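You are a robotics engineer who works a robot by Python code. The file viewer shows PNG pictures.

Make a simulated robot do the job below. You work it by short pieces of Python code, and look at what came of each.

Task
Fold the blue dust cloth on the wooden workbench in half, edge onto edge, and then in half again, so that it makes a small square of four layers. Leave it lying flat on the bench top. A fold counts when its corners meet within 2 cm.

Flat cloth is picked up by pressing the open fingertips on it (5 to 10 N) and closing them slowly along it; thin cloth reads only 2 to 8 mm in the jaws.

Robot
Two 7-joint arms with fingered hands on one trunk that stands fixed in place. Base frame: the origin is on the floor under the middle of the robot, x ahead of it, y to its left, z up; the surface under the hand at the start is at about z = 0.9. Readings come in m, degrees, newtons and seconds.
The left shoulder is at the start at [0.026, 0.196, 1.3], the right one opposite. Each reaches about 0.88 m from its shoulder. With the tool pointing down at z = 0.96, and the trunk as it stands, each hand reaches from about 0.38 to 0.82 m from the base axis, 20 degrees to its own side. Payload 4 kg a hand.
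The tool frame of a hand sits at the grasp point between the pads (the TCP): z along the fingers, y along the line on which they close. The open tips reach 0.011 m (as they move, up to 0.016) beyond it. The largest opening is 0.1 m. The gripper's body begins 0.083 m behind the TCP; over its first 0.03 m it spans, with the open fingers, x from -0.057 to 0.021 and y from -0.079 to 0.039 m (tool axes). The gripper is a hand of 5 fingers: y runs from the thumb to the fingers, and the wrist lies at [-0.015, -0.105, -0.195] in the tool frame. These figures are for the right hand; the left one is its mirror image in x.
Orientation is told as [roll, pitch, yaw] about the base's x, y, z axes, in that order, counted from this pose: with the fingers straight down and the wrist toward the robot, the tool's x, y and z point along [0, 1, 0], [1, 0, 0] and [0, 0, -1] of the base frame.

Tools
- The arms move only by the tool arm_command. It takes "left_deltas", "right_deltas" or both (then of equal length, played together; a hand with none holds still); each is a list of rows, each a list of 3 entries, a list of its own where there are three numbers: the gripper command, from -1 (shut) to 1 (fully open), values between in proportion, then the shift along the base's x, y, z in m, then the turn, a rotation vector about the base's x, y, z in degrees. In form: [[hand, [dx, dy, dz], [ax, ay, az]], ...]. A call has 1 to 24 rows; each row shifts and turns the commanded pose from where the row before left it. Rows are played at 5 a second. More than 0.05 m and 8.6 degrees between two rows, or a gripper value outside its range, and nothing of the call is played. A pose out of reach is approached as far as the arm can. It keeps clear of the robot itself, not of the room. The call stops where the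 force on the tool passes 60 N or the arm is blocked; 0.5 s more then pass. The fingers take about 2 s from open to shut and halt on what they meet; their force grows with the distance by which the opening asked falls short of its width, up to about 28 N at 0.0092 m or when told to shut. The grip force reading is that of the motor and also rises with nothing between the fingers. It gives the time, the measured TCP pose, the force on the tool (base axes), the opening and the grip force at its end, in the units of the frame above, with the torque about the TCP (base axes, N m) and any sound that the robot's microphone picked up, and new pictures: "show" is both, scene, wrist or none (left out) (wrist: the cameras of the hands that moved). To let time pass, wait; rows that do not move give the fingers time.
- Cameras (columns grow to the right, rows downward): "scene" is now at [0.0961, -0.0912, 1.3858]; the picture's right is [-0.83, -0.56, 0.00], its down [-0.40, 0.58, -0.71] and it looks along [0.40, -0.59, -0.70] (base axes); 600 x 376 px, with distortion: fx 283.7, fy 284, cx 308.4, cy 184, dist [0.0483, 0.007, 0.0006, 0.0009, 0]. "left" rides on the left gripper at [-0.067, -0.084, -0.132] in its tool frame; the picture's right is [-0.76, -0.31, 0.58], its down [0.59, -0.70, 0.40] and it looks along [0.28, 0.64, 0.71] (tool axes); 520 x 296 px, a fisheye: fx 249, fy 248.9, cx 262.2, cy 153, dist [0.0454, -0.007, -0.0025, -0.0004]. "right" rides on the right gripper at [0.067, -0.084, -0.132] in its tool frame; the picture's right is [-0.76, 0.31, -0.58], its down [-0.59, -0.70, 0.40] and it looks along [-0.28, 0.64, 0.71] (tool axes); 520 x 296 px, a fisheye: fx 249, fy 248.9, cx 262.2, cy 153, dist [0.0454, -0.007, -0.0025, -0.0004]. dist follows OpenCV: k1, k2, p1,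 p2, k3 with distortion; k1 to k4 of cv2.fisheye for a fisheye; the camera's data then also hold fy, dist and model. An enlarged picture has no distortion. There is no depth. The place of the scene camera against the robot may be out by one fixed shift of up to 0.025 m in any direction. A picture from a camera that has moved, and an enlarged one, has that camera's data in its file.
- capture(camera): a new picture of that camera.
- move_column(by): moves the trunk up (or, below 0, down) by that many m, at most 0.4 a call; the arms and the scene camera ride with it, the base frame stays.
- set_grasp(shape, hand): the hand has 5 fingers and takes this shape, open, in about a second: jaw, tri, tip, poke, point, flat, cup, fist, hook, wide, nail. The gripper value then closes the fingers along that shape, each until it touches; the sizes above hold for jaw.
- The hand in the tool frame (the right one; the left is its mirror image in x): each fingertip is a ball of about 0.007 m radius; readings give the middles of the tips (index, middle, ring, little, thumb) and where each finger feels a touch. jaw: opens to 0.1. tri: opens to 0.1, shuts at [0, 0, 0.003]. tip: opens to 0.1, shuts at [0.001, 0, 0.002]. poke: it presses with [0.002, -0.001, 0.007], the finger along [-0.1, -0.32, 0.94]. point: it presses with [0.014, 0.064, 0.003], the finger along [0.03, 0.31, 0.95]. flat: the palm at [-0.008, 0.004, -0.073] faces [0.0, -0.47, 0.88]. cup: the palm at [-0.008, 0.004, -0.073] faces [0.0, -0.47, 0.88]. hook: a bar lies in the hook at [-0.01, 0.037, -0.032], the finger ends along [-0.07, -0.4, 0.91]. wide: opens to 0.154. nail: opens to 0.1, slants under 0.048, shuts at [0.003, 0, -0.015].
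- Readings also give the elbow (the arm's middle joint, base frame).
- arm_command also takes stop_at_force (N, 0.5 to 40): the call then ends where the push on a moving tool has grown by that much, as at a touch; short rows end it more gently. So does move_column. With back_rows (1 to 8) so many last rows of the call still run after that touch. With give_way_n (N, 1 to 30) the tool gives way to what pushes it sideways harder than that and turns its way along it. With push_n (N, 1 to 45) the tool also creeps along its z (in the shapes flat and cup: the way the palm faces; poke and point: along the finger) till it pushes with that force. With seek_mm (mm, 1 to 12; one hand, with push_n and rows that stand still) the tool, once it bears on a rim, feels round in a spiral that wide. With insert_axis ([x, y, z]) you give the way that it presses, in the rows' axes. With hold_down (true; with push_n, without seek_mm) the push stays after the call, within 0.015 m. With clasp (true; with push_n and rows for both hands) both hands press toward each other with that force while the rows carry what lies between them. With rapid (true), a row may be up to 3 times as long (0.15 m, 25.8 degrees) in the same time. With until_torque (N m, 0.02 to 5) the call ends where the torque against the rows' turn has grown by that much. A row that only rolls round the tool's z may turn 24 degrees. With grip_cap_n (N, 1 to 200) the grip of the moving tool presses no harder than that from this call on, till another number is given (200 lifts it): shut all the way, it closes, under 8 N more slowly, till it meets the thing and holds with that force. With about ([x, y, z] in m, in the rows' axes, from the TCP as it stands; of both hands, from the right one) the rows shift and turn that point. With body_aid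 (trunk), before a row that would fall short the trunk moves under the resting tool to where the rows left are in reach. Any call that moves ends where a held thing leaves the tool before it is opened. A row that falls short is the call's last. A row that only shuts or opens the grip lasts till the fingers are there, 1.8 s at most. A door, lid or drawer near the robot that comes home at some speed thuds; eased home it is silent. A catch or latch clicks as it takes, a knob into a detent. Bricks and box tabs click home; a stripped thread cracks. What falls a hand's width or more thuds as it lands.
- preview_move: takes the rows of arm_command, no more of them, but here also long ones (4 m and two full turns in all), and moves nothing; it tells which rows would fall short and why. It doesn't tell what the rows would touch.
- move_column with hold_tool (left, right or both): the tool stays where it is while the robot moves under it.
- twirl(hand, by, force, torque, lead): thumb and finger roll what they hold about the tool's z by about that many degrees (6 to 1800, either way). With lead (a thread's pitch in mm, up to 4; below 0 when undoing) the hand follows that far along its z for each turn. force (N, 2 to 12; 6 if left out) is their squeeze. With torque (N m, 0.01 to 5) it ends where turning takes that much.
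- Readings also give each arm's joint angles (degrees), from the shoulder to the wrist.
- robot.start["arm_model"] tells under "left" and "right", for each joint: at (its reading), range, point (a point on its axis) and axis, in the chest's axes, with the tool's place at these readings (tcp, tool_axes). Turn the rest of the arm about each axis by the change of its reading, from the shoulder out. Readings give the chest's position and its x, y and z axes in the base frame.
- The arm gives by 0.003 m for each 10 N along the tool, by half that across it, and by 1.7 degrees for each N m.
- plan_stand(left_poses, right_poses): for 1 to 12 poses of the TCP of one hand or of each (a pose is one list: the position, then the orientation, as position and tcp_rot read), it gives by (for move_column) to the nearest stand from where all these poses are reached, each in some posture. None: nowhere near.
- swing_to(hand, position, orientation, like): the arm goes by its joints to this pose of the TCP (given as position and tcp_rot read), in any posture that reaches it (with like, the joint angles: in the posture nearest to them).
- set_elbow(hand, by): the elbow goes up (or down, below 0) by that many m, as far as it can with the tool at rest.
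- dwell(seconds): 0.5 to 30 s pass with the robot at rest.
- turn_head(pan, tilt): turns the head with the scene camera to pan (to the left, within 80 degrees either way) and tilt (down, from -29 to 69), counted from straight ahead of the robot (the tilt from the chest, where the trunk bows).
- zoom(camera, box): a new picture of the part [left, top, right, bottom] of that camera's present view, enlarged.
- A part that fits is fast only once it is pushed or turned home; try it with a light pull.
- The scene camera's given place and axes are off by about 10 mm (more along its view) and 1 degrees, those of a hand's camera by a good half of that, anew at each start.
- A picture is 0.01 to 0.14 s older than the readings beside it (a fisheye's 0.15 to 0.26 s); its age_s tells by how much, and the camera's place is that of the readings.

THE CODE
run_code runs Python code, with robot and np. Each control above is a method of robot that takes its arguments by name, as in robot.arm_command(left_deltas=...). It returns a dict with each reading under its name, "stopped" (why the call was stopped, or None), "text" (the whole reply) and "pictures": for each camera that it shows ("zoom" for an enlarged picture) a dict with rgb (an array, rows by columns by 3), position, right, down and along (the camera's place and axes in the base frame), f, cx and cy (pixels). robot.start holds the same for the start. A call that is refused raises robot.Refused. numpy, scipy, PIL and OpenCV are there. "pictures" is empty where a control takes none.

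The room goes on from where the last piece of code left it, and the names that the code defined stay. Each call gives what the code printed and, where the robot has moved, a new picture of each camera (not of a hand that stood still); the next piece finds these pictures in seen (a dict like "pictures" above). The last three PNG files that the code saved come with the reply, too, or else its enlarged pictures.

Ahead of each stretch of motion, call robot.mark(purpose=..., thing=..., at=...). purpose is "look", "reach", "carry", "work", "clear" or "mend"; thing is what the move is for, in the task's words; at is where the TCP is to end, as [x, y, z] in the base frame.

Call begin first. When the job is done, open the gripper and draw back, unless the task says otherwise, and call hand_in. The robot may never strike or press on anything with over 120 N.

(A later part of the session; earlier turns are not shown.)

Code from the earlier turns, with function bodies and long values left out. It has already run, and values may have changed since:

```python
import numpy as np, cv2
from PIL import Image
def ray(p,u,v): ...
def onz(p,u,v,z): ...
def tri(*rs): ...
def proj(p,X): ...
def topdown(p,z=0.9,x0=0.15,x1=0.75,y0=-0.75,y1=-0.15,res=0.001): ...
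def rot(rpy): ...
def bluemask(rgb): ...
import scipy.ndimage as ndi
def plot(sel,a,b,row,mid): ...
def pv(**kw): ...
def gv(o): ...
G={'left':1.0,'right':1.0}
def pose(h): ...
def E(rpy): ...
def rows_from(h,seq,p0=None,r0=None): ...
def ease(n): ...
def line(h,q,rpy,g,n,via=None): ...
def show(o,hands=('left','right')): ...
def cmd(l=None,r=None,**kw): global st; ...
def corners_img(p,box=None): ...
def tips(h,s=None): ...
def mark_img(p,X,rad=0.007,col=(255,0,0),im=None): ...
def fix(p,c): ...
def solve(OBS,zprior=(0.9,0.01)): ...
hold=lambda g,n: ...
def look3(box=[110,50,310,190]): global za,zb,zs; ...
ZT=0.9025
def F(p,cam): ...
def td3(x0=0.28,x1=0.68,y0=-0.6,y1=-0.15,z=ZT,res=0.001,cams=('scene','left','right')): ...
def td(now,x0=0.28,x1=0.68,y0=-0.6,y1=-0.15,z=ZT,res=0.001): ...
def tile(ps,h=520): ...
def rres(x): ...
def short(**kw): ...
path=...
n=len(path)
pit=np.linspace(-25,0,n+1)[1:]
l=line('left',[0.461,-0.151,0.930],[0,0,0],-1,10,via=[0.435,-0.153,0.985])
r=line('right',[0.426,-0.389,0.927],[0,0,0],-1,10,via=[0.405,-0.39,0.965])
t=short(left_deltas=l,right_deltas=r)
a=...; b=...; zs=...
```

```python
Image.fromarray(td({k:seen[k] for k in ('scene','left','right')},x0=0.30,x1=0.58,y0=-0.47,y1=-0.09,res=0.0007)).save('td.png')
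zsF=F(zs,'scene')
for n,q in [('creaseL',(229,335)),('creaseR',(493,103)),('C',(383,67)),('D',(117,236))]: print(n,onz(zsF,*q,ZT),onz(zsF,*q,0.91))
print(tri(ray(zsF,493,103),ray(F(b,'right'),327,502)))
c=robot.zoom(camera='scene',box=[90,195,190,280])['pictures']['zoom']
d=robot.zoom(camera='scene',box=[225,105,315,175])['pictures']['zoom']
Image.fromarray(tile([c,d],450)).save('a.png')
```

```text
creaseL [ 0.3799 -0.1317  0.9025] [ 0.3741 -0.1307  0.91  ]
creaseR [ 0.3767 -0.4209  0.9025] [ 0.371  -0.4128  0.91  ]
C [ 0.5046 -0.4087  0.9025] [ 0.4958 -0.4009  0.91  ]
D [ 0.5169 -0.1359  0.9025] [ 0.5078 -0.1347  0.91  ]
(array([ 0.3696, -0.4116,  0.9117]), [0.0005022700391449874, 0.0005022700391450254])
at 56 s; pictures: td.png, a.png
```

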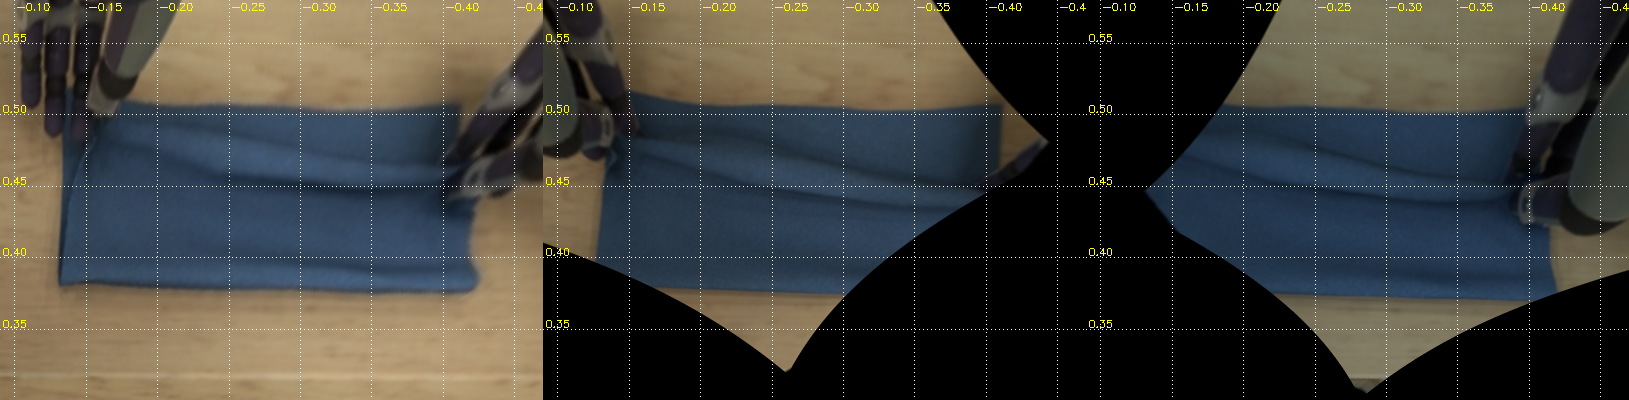

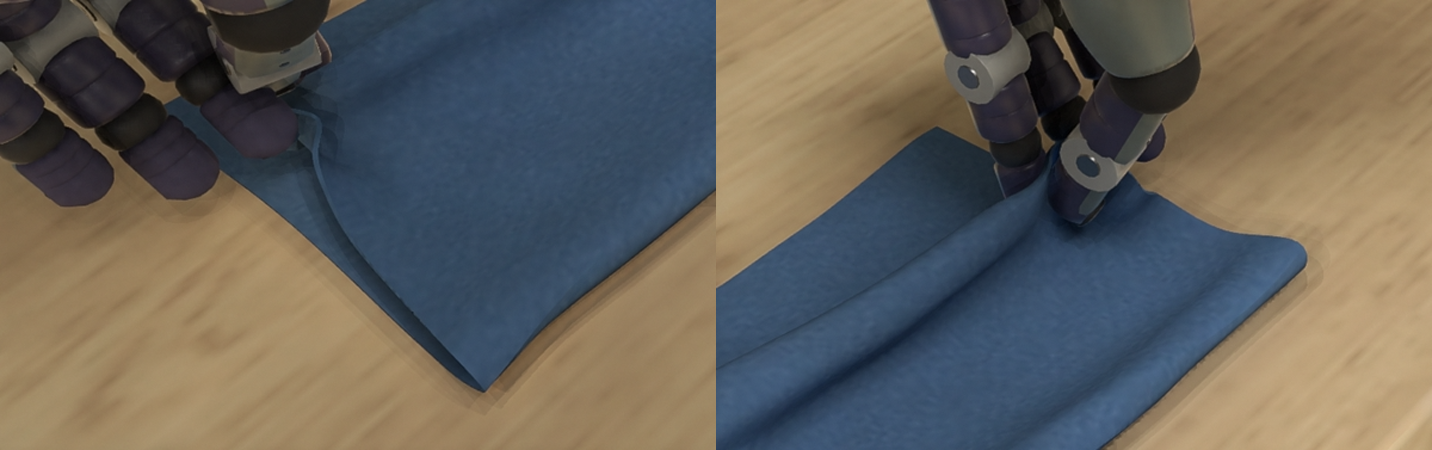

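```python
l=line('left',[0.465,-0.150,0.917],[0,0,0],-1,3)
r=line('right',[0.434,-0.389,0.917],[0,0,0],-1,3)
o=cmd(l,r,stop_at_force=2.5)
o=cmd(hold(-1,3),hold(-1,3),push_n=3)
n=5
l=[[gv(0.026*(i+1)/n),[0.013/n,0,0],[0,0,0]] for i in range(n)]
r=[[gv(0.032*(i+1)/n),[0.016/n,0,0],[0,0,0]] for i in range(n)]
o=cmd(l,r,push_n=3)
print(o['left_wrist_torque'],o['right_wrist_torque'],tips('left'),tips('right'))
def look4(sbox=[60,90,340,290]):
    global a,b,zs
    a=robot.zoom(camera='left',box=[200,100,396,296])['pictures']['zoom']
    b=robot.zoom(camera='right',box=[140,100,336,296])['pictures']['zoom']
    zs=robot.zoom(camera='scene',box=sbox)['pictures']['zoom']
look4()
```

```text
t 60.7 stopped None
left [0.4654, -0.1495, 0.9187] [0.1, 0.1, -0.2] F [-0.9, -1.1, 0.8] gap 0.0 grip 28.4 q [103.7, 1.4, -101.8, 103.9, 59.3, -85.9, 106.5] elb [0.3895, 0.1732, 1.1848]
right [0.4337, -0.3887, 0.9166] [0.3, -0.1, 0.2] F [0.6, 1.2, 0.5] gap 0.0002 grip 27.9 q [13.0, 108.3, -25.0, 126.9, 64.8, -36.7, 50.3] elb [0.0636, -0.5218, 1.2376]
t 61.6 stopped None
left [0.4648, -0.1492, 0.9165] [0.1, 0.0, -0.2] F [0.7, -1.3, -0.3] gap 0.0 grip 27.2 q [103.4, 1.3, -102.1, 103.9, 58.9, -85.8, 106.7] elb [0.3894, 0.1742, 1.1819]
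right [0.4355, -0.3903, 0.9131] [0.0, 0.2, 0.3] F [0.0, 1.7, -0.3] gap 0.0002 grip 27.9 q [12.3, 107.6, -24.3, 126.6, 64.6, -37.4, 50.0] elb [0.0638, -0.5271, 1.2337]
t 63.2 stopped None
left [0.4777, -0.1498, 0.9161] [0.1, 0.1, -0.2] F [0.5, 0.5, -0.5] gap 0.0242 grip 0.1 q [103.1, 1.6, -102.0, 101.7, 58.8, -84.7, 104.6] elb [0.3895, 0.179, 1.179]
right [0.4499, -0.3892, 0.9115] [-0.1, 0.3, 0.3] F [-0.2, 0.2, 2.2] gap 0.0382 grip 1.3 q [8.2, 103.3, -17.4, 123.9, 66.0, -41.6, 46.7] elb [0.0728, -0.5321, 1.2122]
[0.02, -0.01, -0.01] [0.01, 0.03, 0.0] [[ 0.497  -0.156   0.9124]
 [ 0.4973 -0.1386  0.9126]
 [ 0.4968 -0.1221  0.9166]
 [ 0.4978 -0.1078  0.927 ]
 [ 0.4552 -0.1497  0.9135]] [[ 0.4716 -0.3834  0.9067]
 [ 0.47   -0.3996  0.9076]
 [ 0.4722 -0.4162  0.9111]
 [ 0.4727 -0.4307  0.9236]
 [ 0.4207 -0.3904  0.9095]]
at 63 s; pictures: scene, right, left, 170_zoom.png, 171_zoom.png, 172_zoom.png
```

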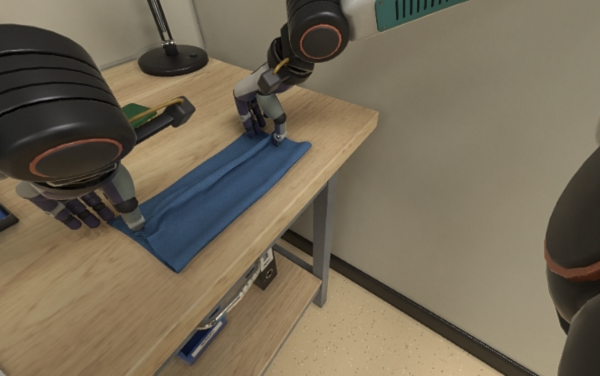

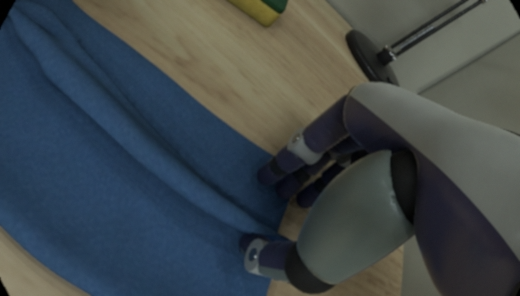

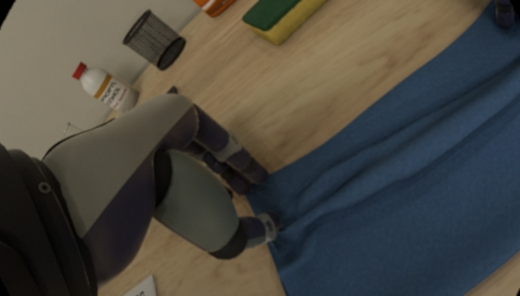

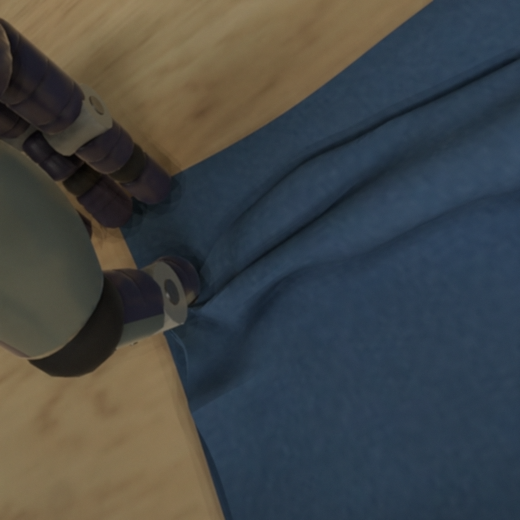

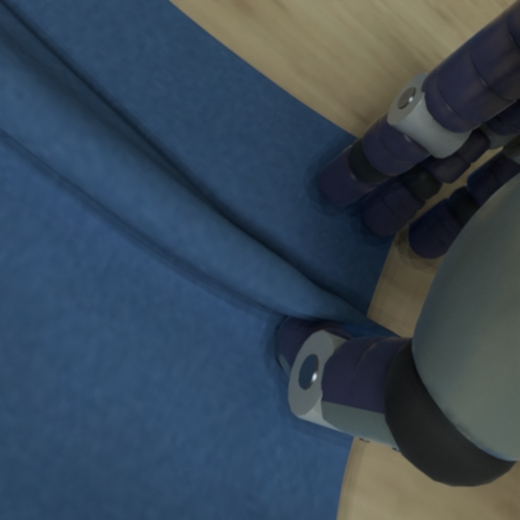

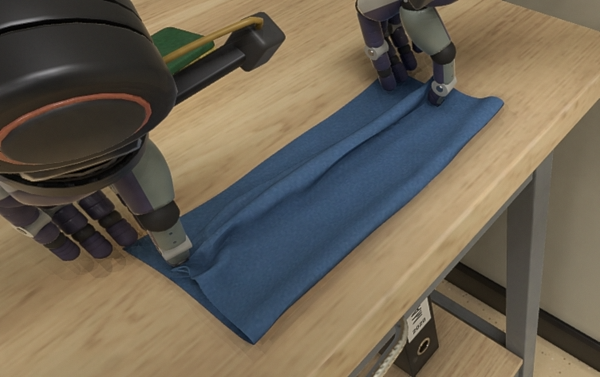

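```python
robot.mark(purpose='clear',thing='blue dust cloth',at=[0.455,-0.389,0.955])
l=line('left',[0.482,-0.150,0.955],[0,0,0],gv(0.03),4)
r=line('right',[0.455,-0.389,0.955],[0,0,0],gv(0.036),4)
o=cmd(l,r)
a=robot.zoom(camera='left',box=[220,150,366,296])['pictures']['zoom']
b=robot.zoom(camera='right',box=[160,150,306,296])['pictures']['zoom']
c=robot.zoom(camera='scene',box=[95,190,205,280])['pictures']['zoom']
d=robot.zoom(camera='scene',box=[225,105,325,180])['pictures']['zoom']
Image.fromarray(tile([a,b])).save('a.png');Image.fromarray(tile([c,d],450)).save('b.png')
def cap(ks=('scene','left','right')): return {k:robot.capture(camera=k)['pictures'][k] for k in ks}
cur=cap()
Image.fromarray(td(cur,x0=0.30,x1=0.58,y0=-0.47,y1=-0.09,res=0.0007)).save('td.png')
```

```text
t 64.6 stopped None
left [0.4819, -0.1477, 0.954] [0.1, 0.1, -0.2] F [0.5, 0.6, -0.3] gap 0.029 grip 0.0 q [105.8, 2.4, -98.3, 101.2, 62.3, -86.6, 101.4] elb [0.3865, 0.1806, 1.1958]
right [0.4549, -0.389, 0.9572] [0.2, -0.1, -0.4] F [0.3, 0.4, -1.2] gap 0.0348 grip 0.1 q [11.0, 107.4, -14.6, 123.6, 74.6, -42.9, 43.4] elb [0.0702, -0.5262, 1.2386]
at 65 s; pictures: scene, right, left, a.png, b.png, td.png
```

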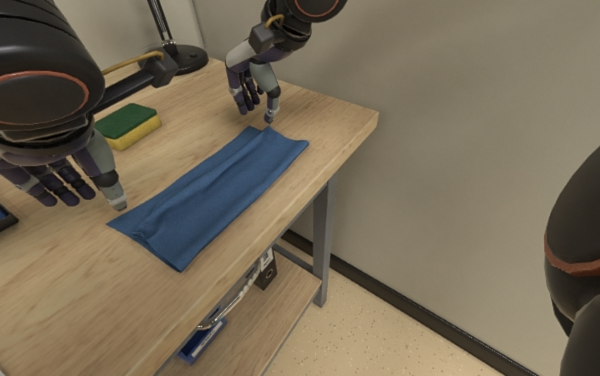

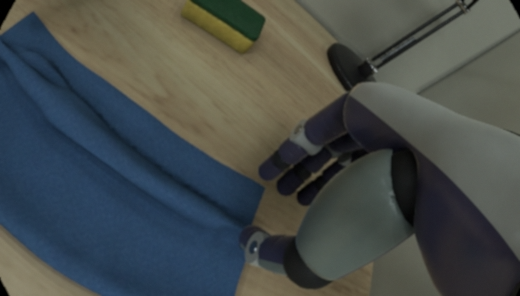

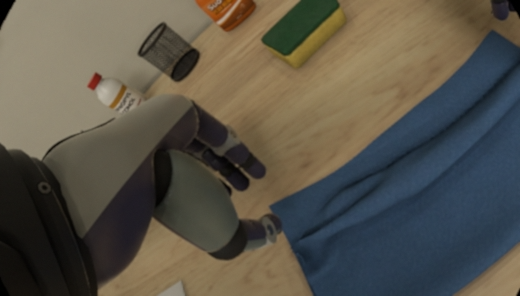

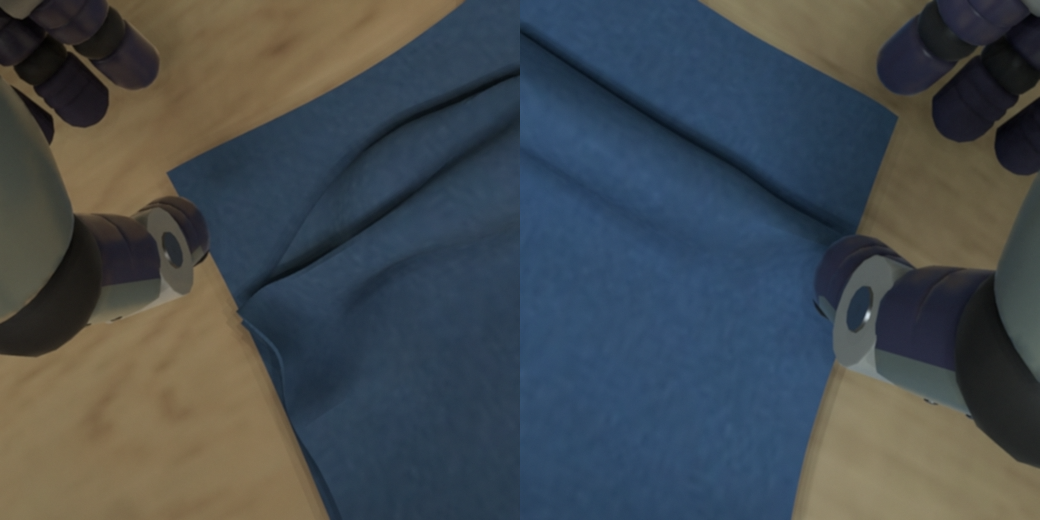

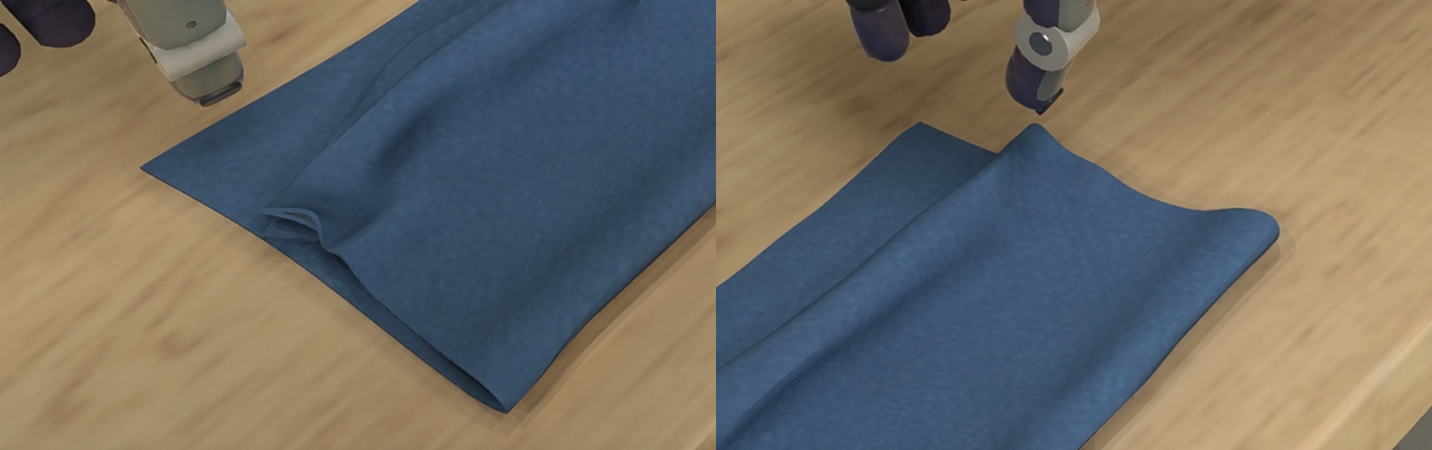

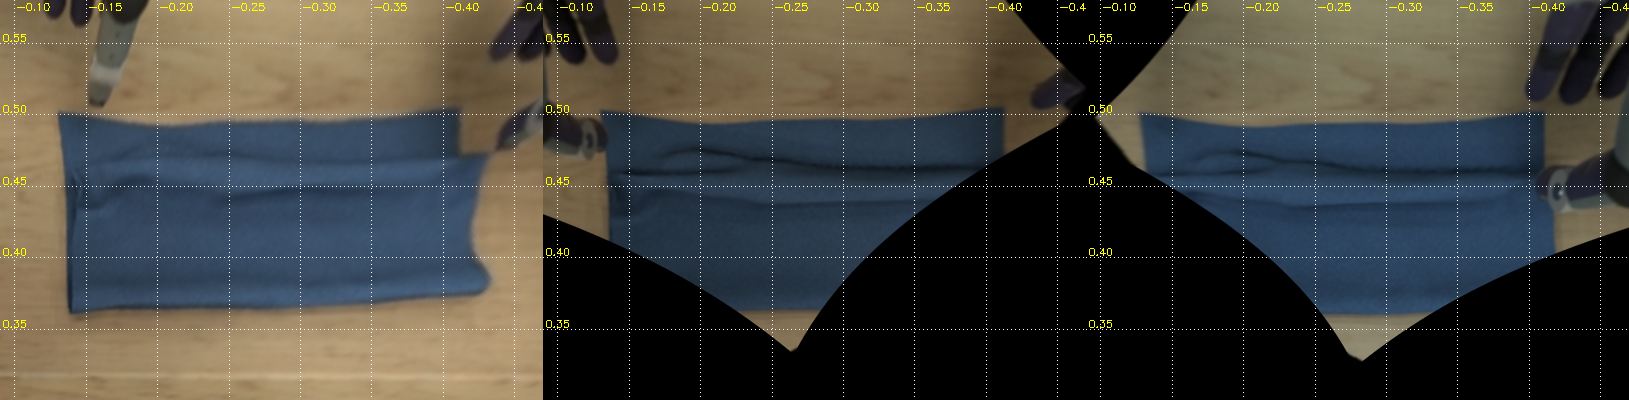

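```python
def enh(rgb):
    g=rgb.astype(float).sum(2); m=bluemask(rgb)>0.06
    g=ndi.gaussian_filter(g,1.0)
    lo,hi=np.percentile(g[m],[0.5,99.7])
    o=np.clip((g-lo)/(hi-lo),0,1)*255
    out=np.repeat(o[...,None],3,2).astype(np.uint8); out[~m]=rgb[~m]; return out
def Z(cam,box): return F(robot.zoom(camera=cam,box=box)['pictures']['zoom'],cam)
def tile2(ims,h=520): return np.hstack([cv2.resize(i,(int(i.shape[1]*h/i.shape[0]),h),interpolation=cv2.INTER_CUBIC) for i in ims])
p1=Z('left',[430,20,520,120]); p2=Z('right',[180,160,280,260]); p3=Z('left',[265,165,365,265])
p4=Z('right',[0,5,100,115]); p5=Z('right',[70,80,190,200]); p6=Z('scene',[100,195,170,260])
Image.fromarray(tile2([enh(p['rgb']) for p in (p1,p2,p3)])).save('a.png')
Image.fromarray(tile2([enh(p['rgb']) for p in (p4,p5,p6)])).save('b.png')
print([p['rgb'].shape for p in (p1,p2,p3,p4,p5,p6)])
```

```text
[(520, 520, 3), (520, 520, 3), (520, 520, 3), (520, 520, 3), (520, 520, 3), (377, 600, 3)]
at 65 s; pictures: a.png, b.png
```

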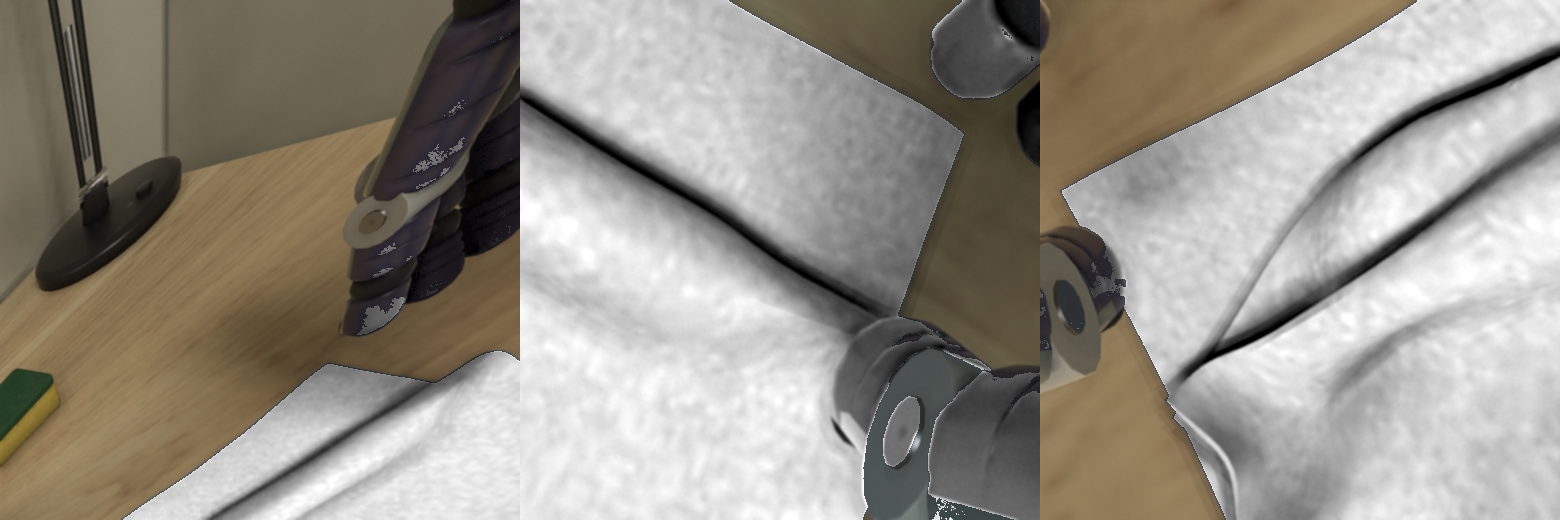

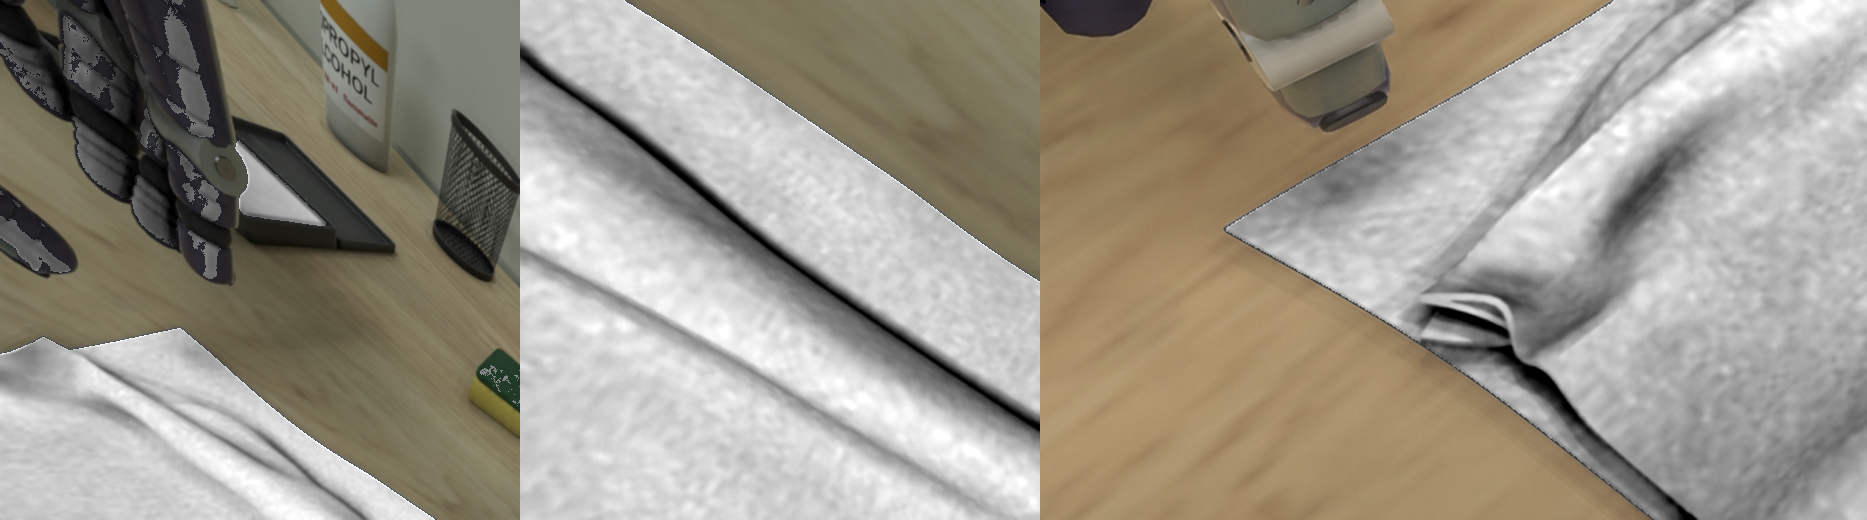

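```python
q1=Z('scene',[240,115,320,165]); 
Image.fromarray(cv2.resize(q1['rgb'],None,fx=2,fy=2,interpolation=cv2.INTER_CUBIC)).save('a.png')
def ony(p,u,v,y):
    o,d=ray(p,u,v); return o+d*(y-o[1])/d[1]
m=ndi.gaussian_filter(bluemask(q1['rgb']),0.8)>0.03
prof=[]
for u in range(60,q1['rgb'].shape[1],12):
    w=np.where(m[:,u])[0]
    if len(w): prof.append((u,w[0]))
for u,v in prof: print(u,v,ony(q1,u,v,-0.412))
print('left cam',[ony(p1,*q,-0.412) for q in [(328,364),(435,382),(465,365),(497,350),(519,360)]])
k=377/520
print('left end',[ony(p6,(u-1040)*k,v*k,-0.135) for u,v in [(1224,229),(1421,341),(1512,343),(1422,298),(1500,300),(1525,360),(1580,420),(1680,510)]])
```

```text
60 85 [ 0.5083 -0.412   0.8982]
72 80 [ 0.5034 -0.412   0.9015]
84 85 [ 0.4993 -0.412   0.9015]
96 90 [ 0.4951 -0.412   0.9015]
108 95 [ 0.491  -0.412   0.9015]
120 100 [ 0.4869 -0.412   0.9015]
132 105 [ 0.4829 -0.412   0.9015]
144 110 [ 0.4788 -0.412   0.9015]
156 115 [ 0.4748 -0.412   0.9015]
168 118 [ 0.4707 -0.412   0.9021]
180 18 [ 0.4618 -0.412   0.9341]
192 7 [ 0.4574 -0.412   0.9386]
204 1 [ 0.4532 -0.412   0.9416]
216 10 [ 0.4497 -0.412   0.9404]
228 51 [ 0.4475 -0.412   0.9299]
240 101 [ 0.4455 -0.412   0.9165]
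252 111 [ 0.4419 -0.412   0.915 ]
264 119 [ 0.4383 -0.412   0.914 ]
276 125 [ 0.4346 -0.412   0.9137]
288 131 [ 0.431  -0.412   0.9133]
300 138 [ 0.4274 -0.412   0.9127]
312 146 [ 0.4238 -0.412   0.9117]
324 155 [ 0.4203 -0.412   0.9105]
336 162 [ 0.4167 -0.412   0.9099]
348 169 [ 0.4131 -0.412   0.9092]
360 174 [ 0.4095 -0.412   0.9092]
372 178 [ 0.4059 -0.412   0.9095]
384 182 [ 0.4024 -0.412   0.9097]
396 185 [ 0.3988 -0.412   0.9103]
408 188 [ 0.3953 -0.412   0.9109]
420 189 [ 0.3917 -0.412   0.912 ]
432 190 [ 0.3882 -0.412   0.9131]
444 188 [ 0.3847 -0.412   0.9151]
456 187 [ 0.3812 -0.412   0.9168]
468 187 [ 0.3778 -0.412   0.9182]
480 187 [ 0.3744 -0.412   0.9195]
492 189 [ 0.3711 -0.412   0.9203]
504 194 [ 0.3678 -0.412   0.9203]
516 203 [ 0.3645 -0.412   0.9191]
left cam [array([ 0.5042, -0.412 ,  0.9018]), array([ 0.4614, -0.412 ,  0.9027]), array([ 0.4572, -0.412 ,  0.9127]), array([ 0.4527, -0.412 ,  0.9205]), array([ 0.4456, -0.412 ,  0.9177])]
left end [array([ 0.5428, -0.135 ,  0.8664]), array([ 0.4497, -0.135 ,  0.9052]), array([ 0.3951, -0.135 ,  0.9489]), array([ 0.4274, -0.135 ,  0.9342]), array([ 0.3857, -0.135 ,  0.9662]), array([ 0.3947, -0.135 ,  0.9451]), array([ 0.3884, -0.135 ,  0.9356]), array([ 0.3699, -0.135 ,  0.9291])]
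at 65 s; pictures: a.png
```

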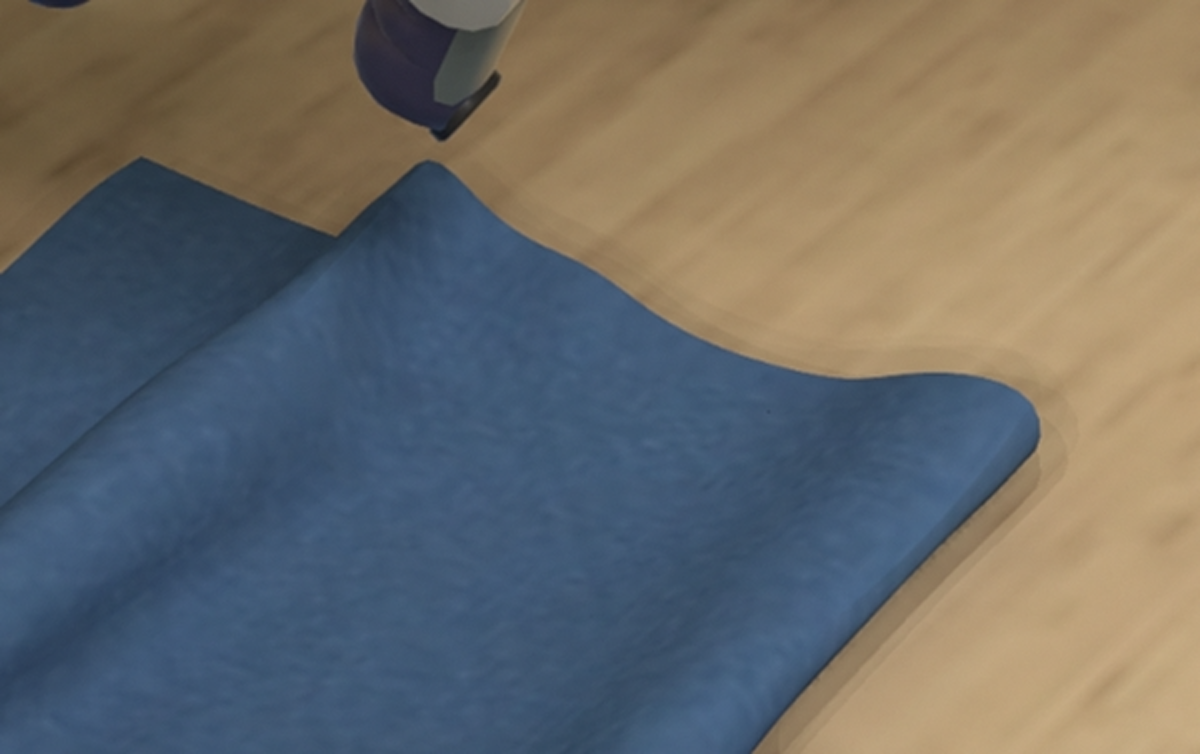

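```python
robot.mark(purpose='mend',thing='smooth the upper edge of the blue dust cloth out to the lower edge',at=[0.421,-0.388,0.912])
g=gv(0.057)
l=line('left',[0.429,-0.168,0.938],[0,0.4,0],g,5,via=[0.45,-0.16,0.957])
r=line('right',[0.425,-0.388,0.938],[0,0.3,0],g,5,via=[0.437,-0.388,0.957])
dn=[[g,[-0.0005,0,-0.009],[0,0,0]],[g,[-0.0015,0,-0.008],[0,0,0]],[g,[-0.002,0,-0.006],[0,0,0]]]
t=short(left_deltas=l+dn,right_deltas=r+dn);print(t)
if 'every row is in reach' in t:
    o=cmd(l+dn,r+dn)
    o=cmd(hold(g,4),hold(g,4),push_n=6)
    print(o['left_wrist_torque'],o['right_wrist_torque'],tips('left'),tips('right'))
    look4()
```

```text
every row is in reach
t 66.7 stopped None
left [0.4255, -0.1696, 0.914] [0.2, 0.2, 0.4] F [-0.3, 0.1, -0.8] gap 0.0549 grip 0.1 q [98.0, -2.2, -96.5, 106.3, 55.8, -95.4, 109.2] elb [0.3902, 0.1546, 1.1489]
right [0.4233, -0.3869, 0.9129] [-0.1, 0.3, 0.2] F [-0.8, 0.1, -0.7] gap 0.0569 grip 0.0 q [17.1, 109.2, -29.4, 128.9, 64.0, -36.7, 51.0] elb [0.0517, -0.5233, 1.2401]
t 67.8 stopped None
left [0.4252, -0.1697, 0.9128] [0.1, 0.2, 0.4] F [0.0, 0.4, 6.3] gap 0.0568 grip 0.0 q [97.7, -2.2, -96.7, 106.1, 55.5, -95.2, 109.2] elb [0.3918, 0.1512, 1.1457]
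right [0.4221, -0.3875, 0.9131] [-0.2, 0.3, 0.2] F [-0.1, -1.1, 4.7] gap 0.0574 grip 0.0 q [16.9, 108.9, -29.2, 128.7, 63.9, -36.9, 50.9] elb [0.0572, -0.5256, 1.2386]
[0.03, 0.08, 0.0] [-0.04, 0.11, 0.02] [[ 0.4601 -0.1755  0.909 ]
 [ 0.4601 -0.1582  0.9084]
 [ 0.4612 -0.1414  0.9119]
 [ 0.4624 -0.1268  0.9267]
 [ 0.3896 -0.1696  0.9097]] [[ 0.4579 -0.3813  0.9093]
 [ 0.4574 -0.3985  0.9086]
 [ 0.4582 -0.4147  0.9121]
 [ 0.4595 -0.43    0.9278]
 [ 0.3851 -0.3875  0.9106]]
at 68 s; pictures: scene, right, left, 193_zoom.png, 194_zoom.png, 195_zoom.png
```

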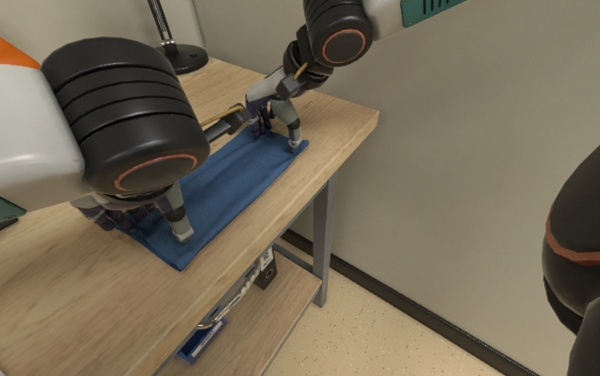

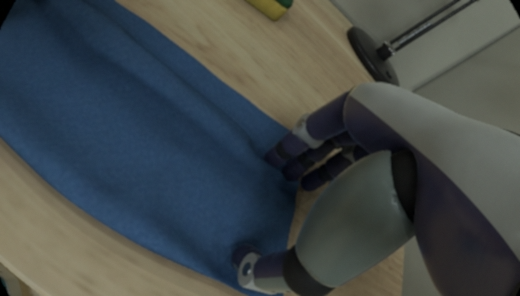

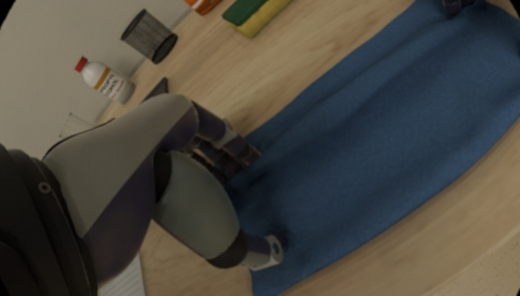

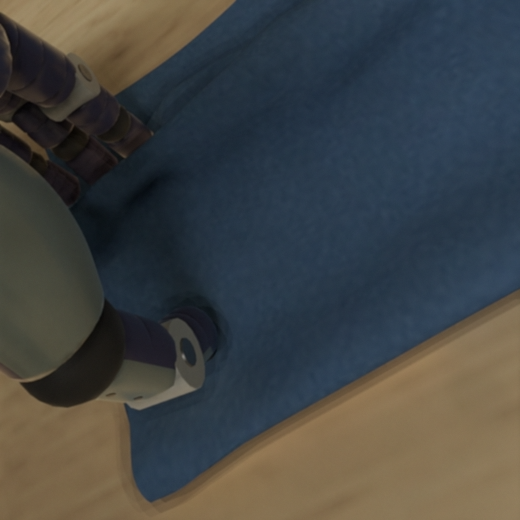

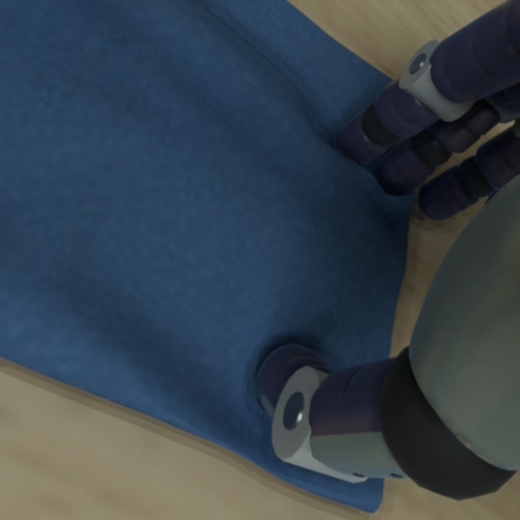

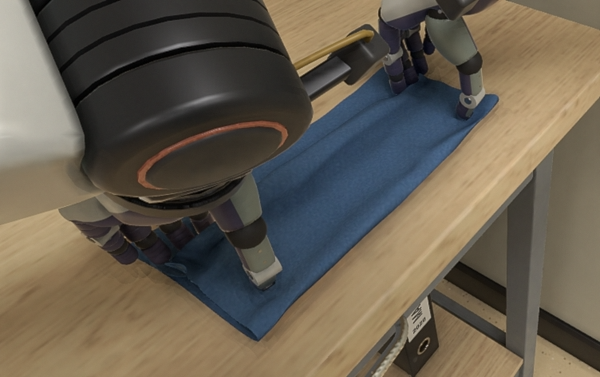

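```python
n=6
l=[[gv(0.057+0.024*(i+1)/n),[0.012/n,0,0],[0,0.1 if i==0 else 0,0]] for i in range(n)]
r=[[gv(0.057+0.024*(i+1)/n),[0.012/n,0,0],[0,0.2 if i==0 else 0,0]] for i in range(n)]
o=cmd(l,r,push_n=6)
print(o['left_wrist_torque'],o['right_wrist_torque'],tips('left'),tips('right'))
look4()
```

```text
t 69.6 stopped None
left [0.4364, -0.1696, 0.9118] [0.1, 0.2, 0.4] F [-0.2, -0.7, 6.7] gap 0.0852 grip 6.0 q [97.5, -1.8, -96.8, 104.5, 55.1, -94.0, 107.5] elb [0.3908, 0.1567, 1.1475]
right [0.4329, -0.3864, 0.9113] [-0.2, 0.2, 0.1] F [-0.8, -0.3, 4.4] gap 0.0846 grip 8.2 q [15.1, 106.1, -25.8, 126.9, 64.4, -39.3, 49.1] elb [0.0611, -0.5283, 1.2258]
[0.02, 0.21, -0.01] [-0.01, 0.09, 0.01] [[ 0.4841 -0.1758  0.9092]
 [ 0.4835 -0.1588  0.9081]
 [ 0.4849 -0.1412  0.9099]
 [ 0.4836 -0.126   0.9288]
 [ 0.3819 -0.1722  0.9088]] [[ 0.4793 -0.3807  0.9094]
 [ 0.4788 -0.3975  0.9074]
 [ 0.4807 -0.4151  0.91  ]
 [ 0.4795 -0.4288  0.9288]
 [ 0.3799 -0.3861  0.9092]]
at 70 s; pictures: scene, right, left, 198_zoom.png, 199_zoom.png, 200_zoom.png
```

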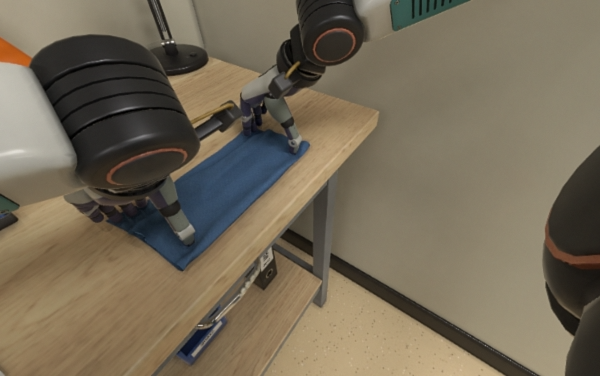

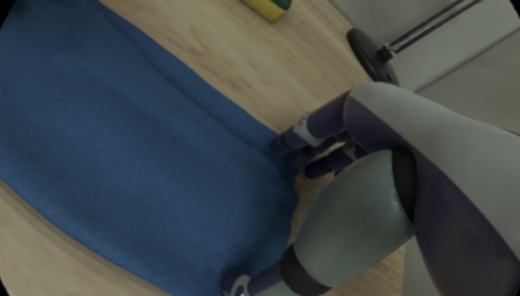

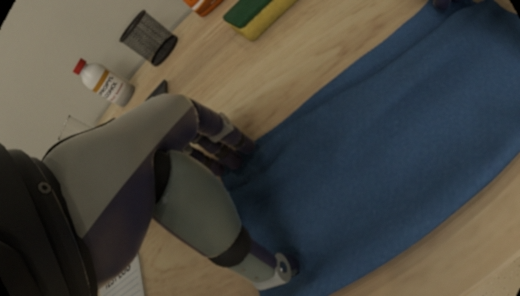

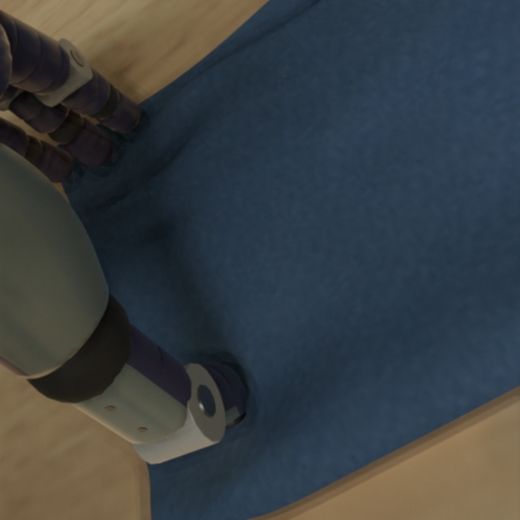

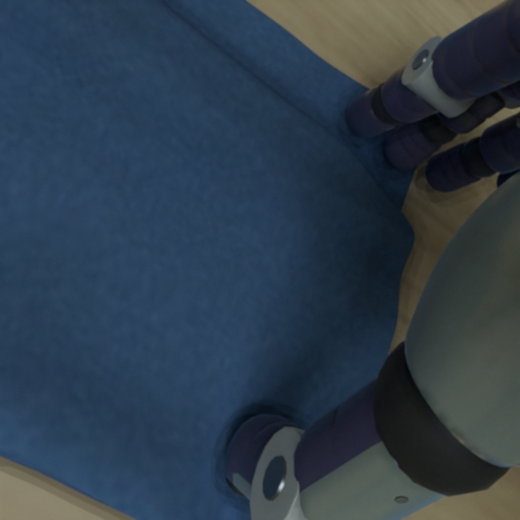

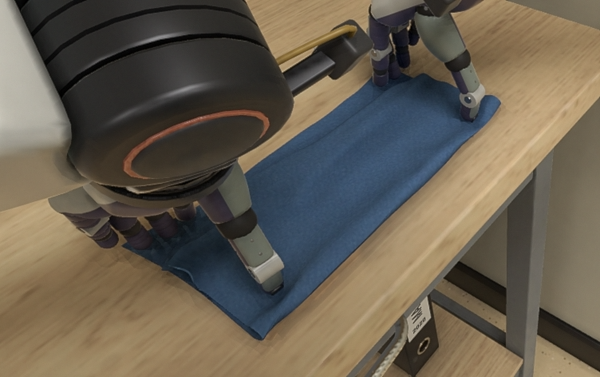

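```python
p1=Z('left',[205,110,305,210]); p2=Z('right',[230,110,330,210]); p3=Z('scene',[95,195,175,265]); p4=Z('scene',[225,105,315,170])
Image.fromarray(tile2([enh(p['rgb']) for p in (p1,p2)])).save('a.png')
Image.fromarray(tile2([p['rgb'] for p in (p3,p4)],450)).save('b.png')
cur=cap(('left','right'))
Image.fromarray(enh(td(cur,x0=0.33,x1=0.53,y0=-0.45,y1=-0.10,res=0.0005))).save('td.png')
```

```text
at 70 s; pictures: a.png, b.png, td.png
```

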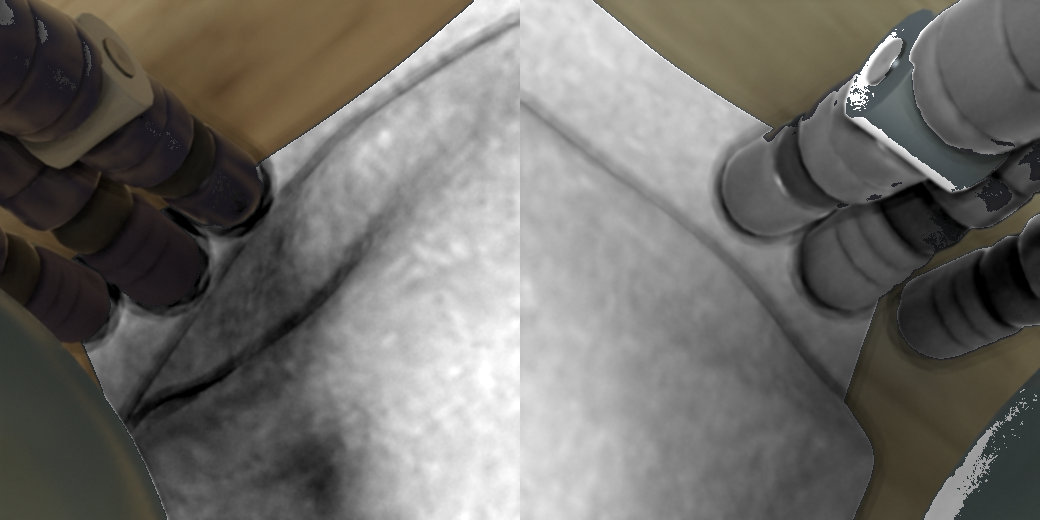

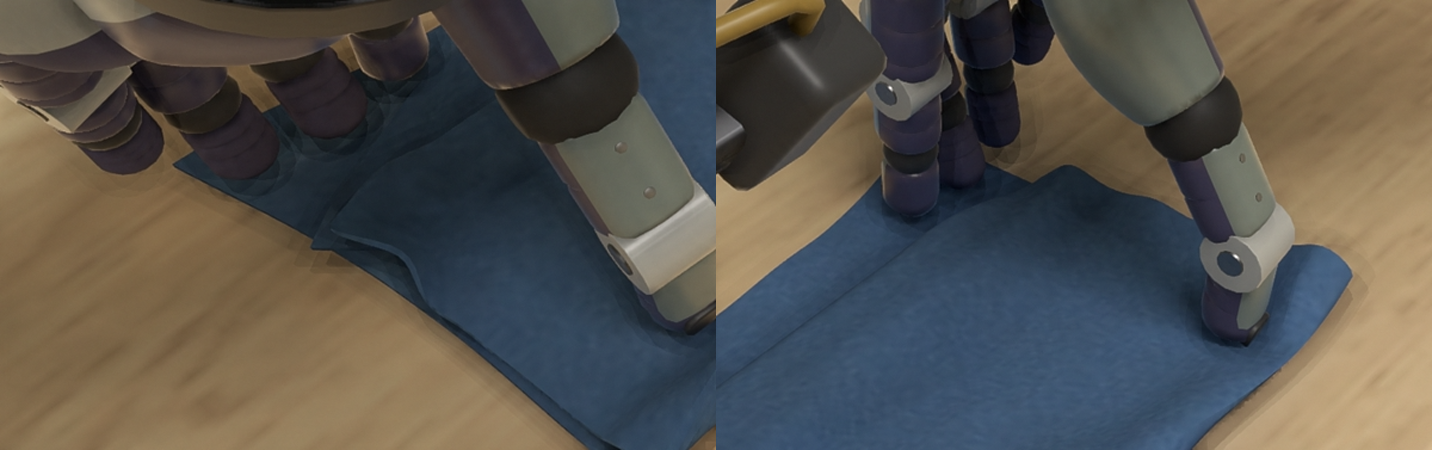

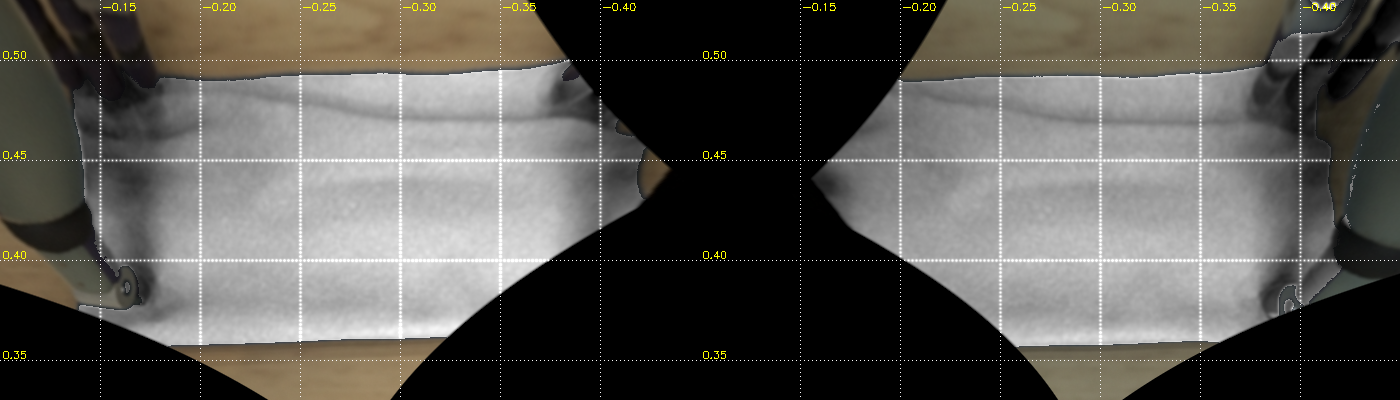

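```python
print('left edge',[onz(p1,*q,0.904) for q in [(125,420),(160,365),(200,310),(245,245),(300,175),(380,105),(515,20)]])
print('left loop',[onz(p1,*q,0.907) for q in [(135,415),(220,370),(300,315),(360,250),(430,175)]])
print('left lower',[onz(p1,*q,0.902) for q in [(85,345),(260,163),(470,0)]])
print('right edge',[onz(p2,u-520,v,0.904) for u,v in [(522,100),(620,172),(720,253),(780,320),(847,400),(873,455)]])
print('right lower',[onz(p2,u-520,v,0.902) for u,v in [(595,0),(772,127),(878,297)]])
k=377/450
print('scene L',[onz(p3,u*k,v*k,0.903) for u,v in [(173,166),(312,248),(333,232)]])
```

```text
left edge [array([ 0.4635, -0.1404,  0.904 ]), array([ 0.4684, -0.1499,  0.904 ]), array([ 0.4727, -0.1603,  0.904 ]), array([ 0.478 , -0.1722,  0.904 ]), array([ 0.4828, -0.1861,  0.904 ]), array([ 0.4842, -0.2035,  0.904 ]), array([ 0.4809, -0.2286,  0.904 ])]
left loop [array([ 0.4607, -0.1445,  0.907 ]), array([ 0.4578, -0.1618,  0.907 ]), array([ 0.4572, -0.1778,  0.907 ]), array([ 0.4604, -0.1909,  0.907 ]), array([ 0.4639, -0.2059,  0.907 ])]
left lower [array([ 0.4841, -0.1351,  0.902 ]), array([ 0.4927, -0.1796,  0.902 ]), array([ 0.4922, -0.2244,  0.902 ])]
right edge [array([ 0.4681, -0.3438,  0.904 ]), array([ 0.4688, -0.3608,  0.904 ]), array([ 0.4684, -0.3798,  0.904 ]), array([ 0.4653, -0.3928,  0.904 ]), array([ 0.461 , -0.4078,  0.904 ]), array([ 0.4557, -0.4148,  0.904 ])]
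right lower [array([ 0.4949, -0.3458,  0.902 ]), array([ 0.4984, -0.381 ,  0.902 ]), array([ 0.4836, -0.4095,  0.902 ])]
scene L [array([ 0.5027, -0.1321,  0.903 ]), array([ 0.459 , -0.1363,  0.903 ]), array([ 0.459, -0.141,  0.903])]
at 70 s; pictures: none, as the robot has not moved
```

```python
g=G['left']
def seqrows(h,wps): return rows_from(h,[(w[0],w[1],E(w[2])) for w in wps])
l=seqrows('left',[(g,[0.4364,-0.1696,0.921],[0,1.5,0]),(g,[0.427,-0.165,0.926],[0,3,0]),(g,[0.417,-0.1605,0.924],[0,4,0]),(g,[0.4155,-0.160,0.9165],[0,4,0])])
r=seqrows('right',[(g,[0.4329,-0.3864,0.921],[0,1.5,0]),(g,[0.421,-0.386,0.926],[0,3,0]),(g,[0.410,-0.386,0.924],[0,4,0]),(g,[0.4085,-0.386,0.9165],[0,4,0])])
o=cmd(l,r)
o=cmd(hold(g,4),hold(g,4),push_n=4)
print(o['left_wrist_torque'],o['right_wrist_torque'],tips('left'),tips('right'))
p1=Z('left',[205,110,305,210]); p2=Z('right',[230,110,330,210])
Image.fromarray(tile2([enh(p['rgb']) for p in (p1,p2)])).save('a.png')
```

```text
t 70.7 stopped stopped in row 3 (left hand): the held thing left the tool; the commanded pose is now the measured one
left [0.4323, -0.167, 0.921] [0.1, 2.6, -0.3] F [-0.7, 0.1, 0.3] gap 0.0816 grip 0.1 q [97.6, -1.1, -94.8, 104.6, 57.8, -94.3, 105.5] elb [0.3907, 0.1622, 1.1472]
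right [0.4253, -0.3891, 0.9207] [0.1, 2.7, 0.2] F [0.1, -1.0, -0.2] gap 0.0757 grip 0.1 q [15.4, 108.6, -24.9, 127.0, 71.0, -40.0, 45.6] elb [0.0584, -0.5251, 1.239]
t 72.0 stopped None
left [0.433, -0.1689, 0.9139] [0.0, 2.6, -0.2] F [-0.1, -0.2, 1.4] gap 0.0816 grip 0.1 q [97.1, -1.2, -95.4, 104.5, 57.1, -94.1, 105.9] elb [0.3901, 0.1592, 1.1472]
right [0.4256, -0.3892, 0.9152] [0.1, 2.7, 0.2] F [-0.6, 0.5, -0.3] gap 0.0759 grip 0.0 q [15.0, 107.8, -25.3, 126.9, 69.5, -40.0, 46.3] elb [0.0605, -0.5285, 1.2344]
[0.04, -0.06, 0.02] [0.01, -0.01, -0.03] [[ 0.4799 -0.1753  0.9104]
 [ 0.48   -0.1586  0.9082]
 [ 0.4807 -0.1414  0.9119]
 [ 0.4813 -0.1258  0.9288]
 [ 0.3853 -0.1682  0.9127]] [[ 0.4718 -0.3834  0.9113]
 [ 0.473  -0.3999  0.9087]
 [ 0.4733 -0.4176  0.9112]
 [ 0.4737 -0.4319  0.9299]
 [ 0.3764 -0.3899  0.9145]]
at 72 s; pictures: scene, right, left, a.png
```

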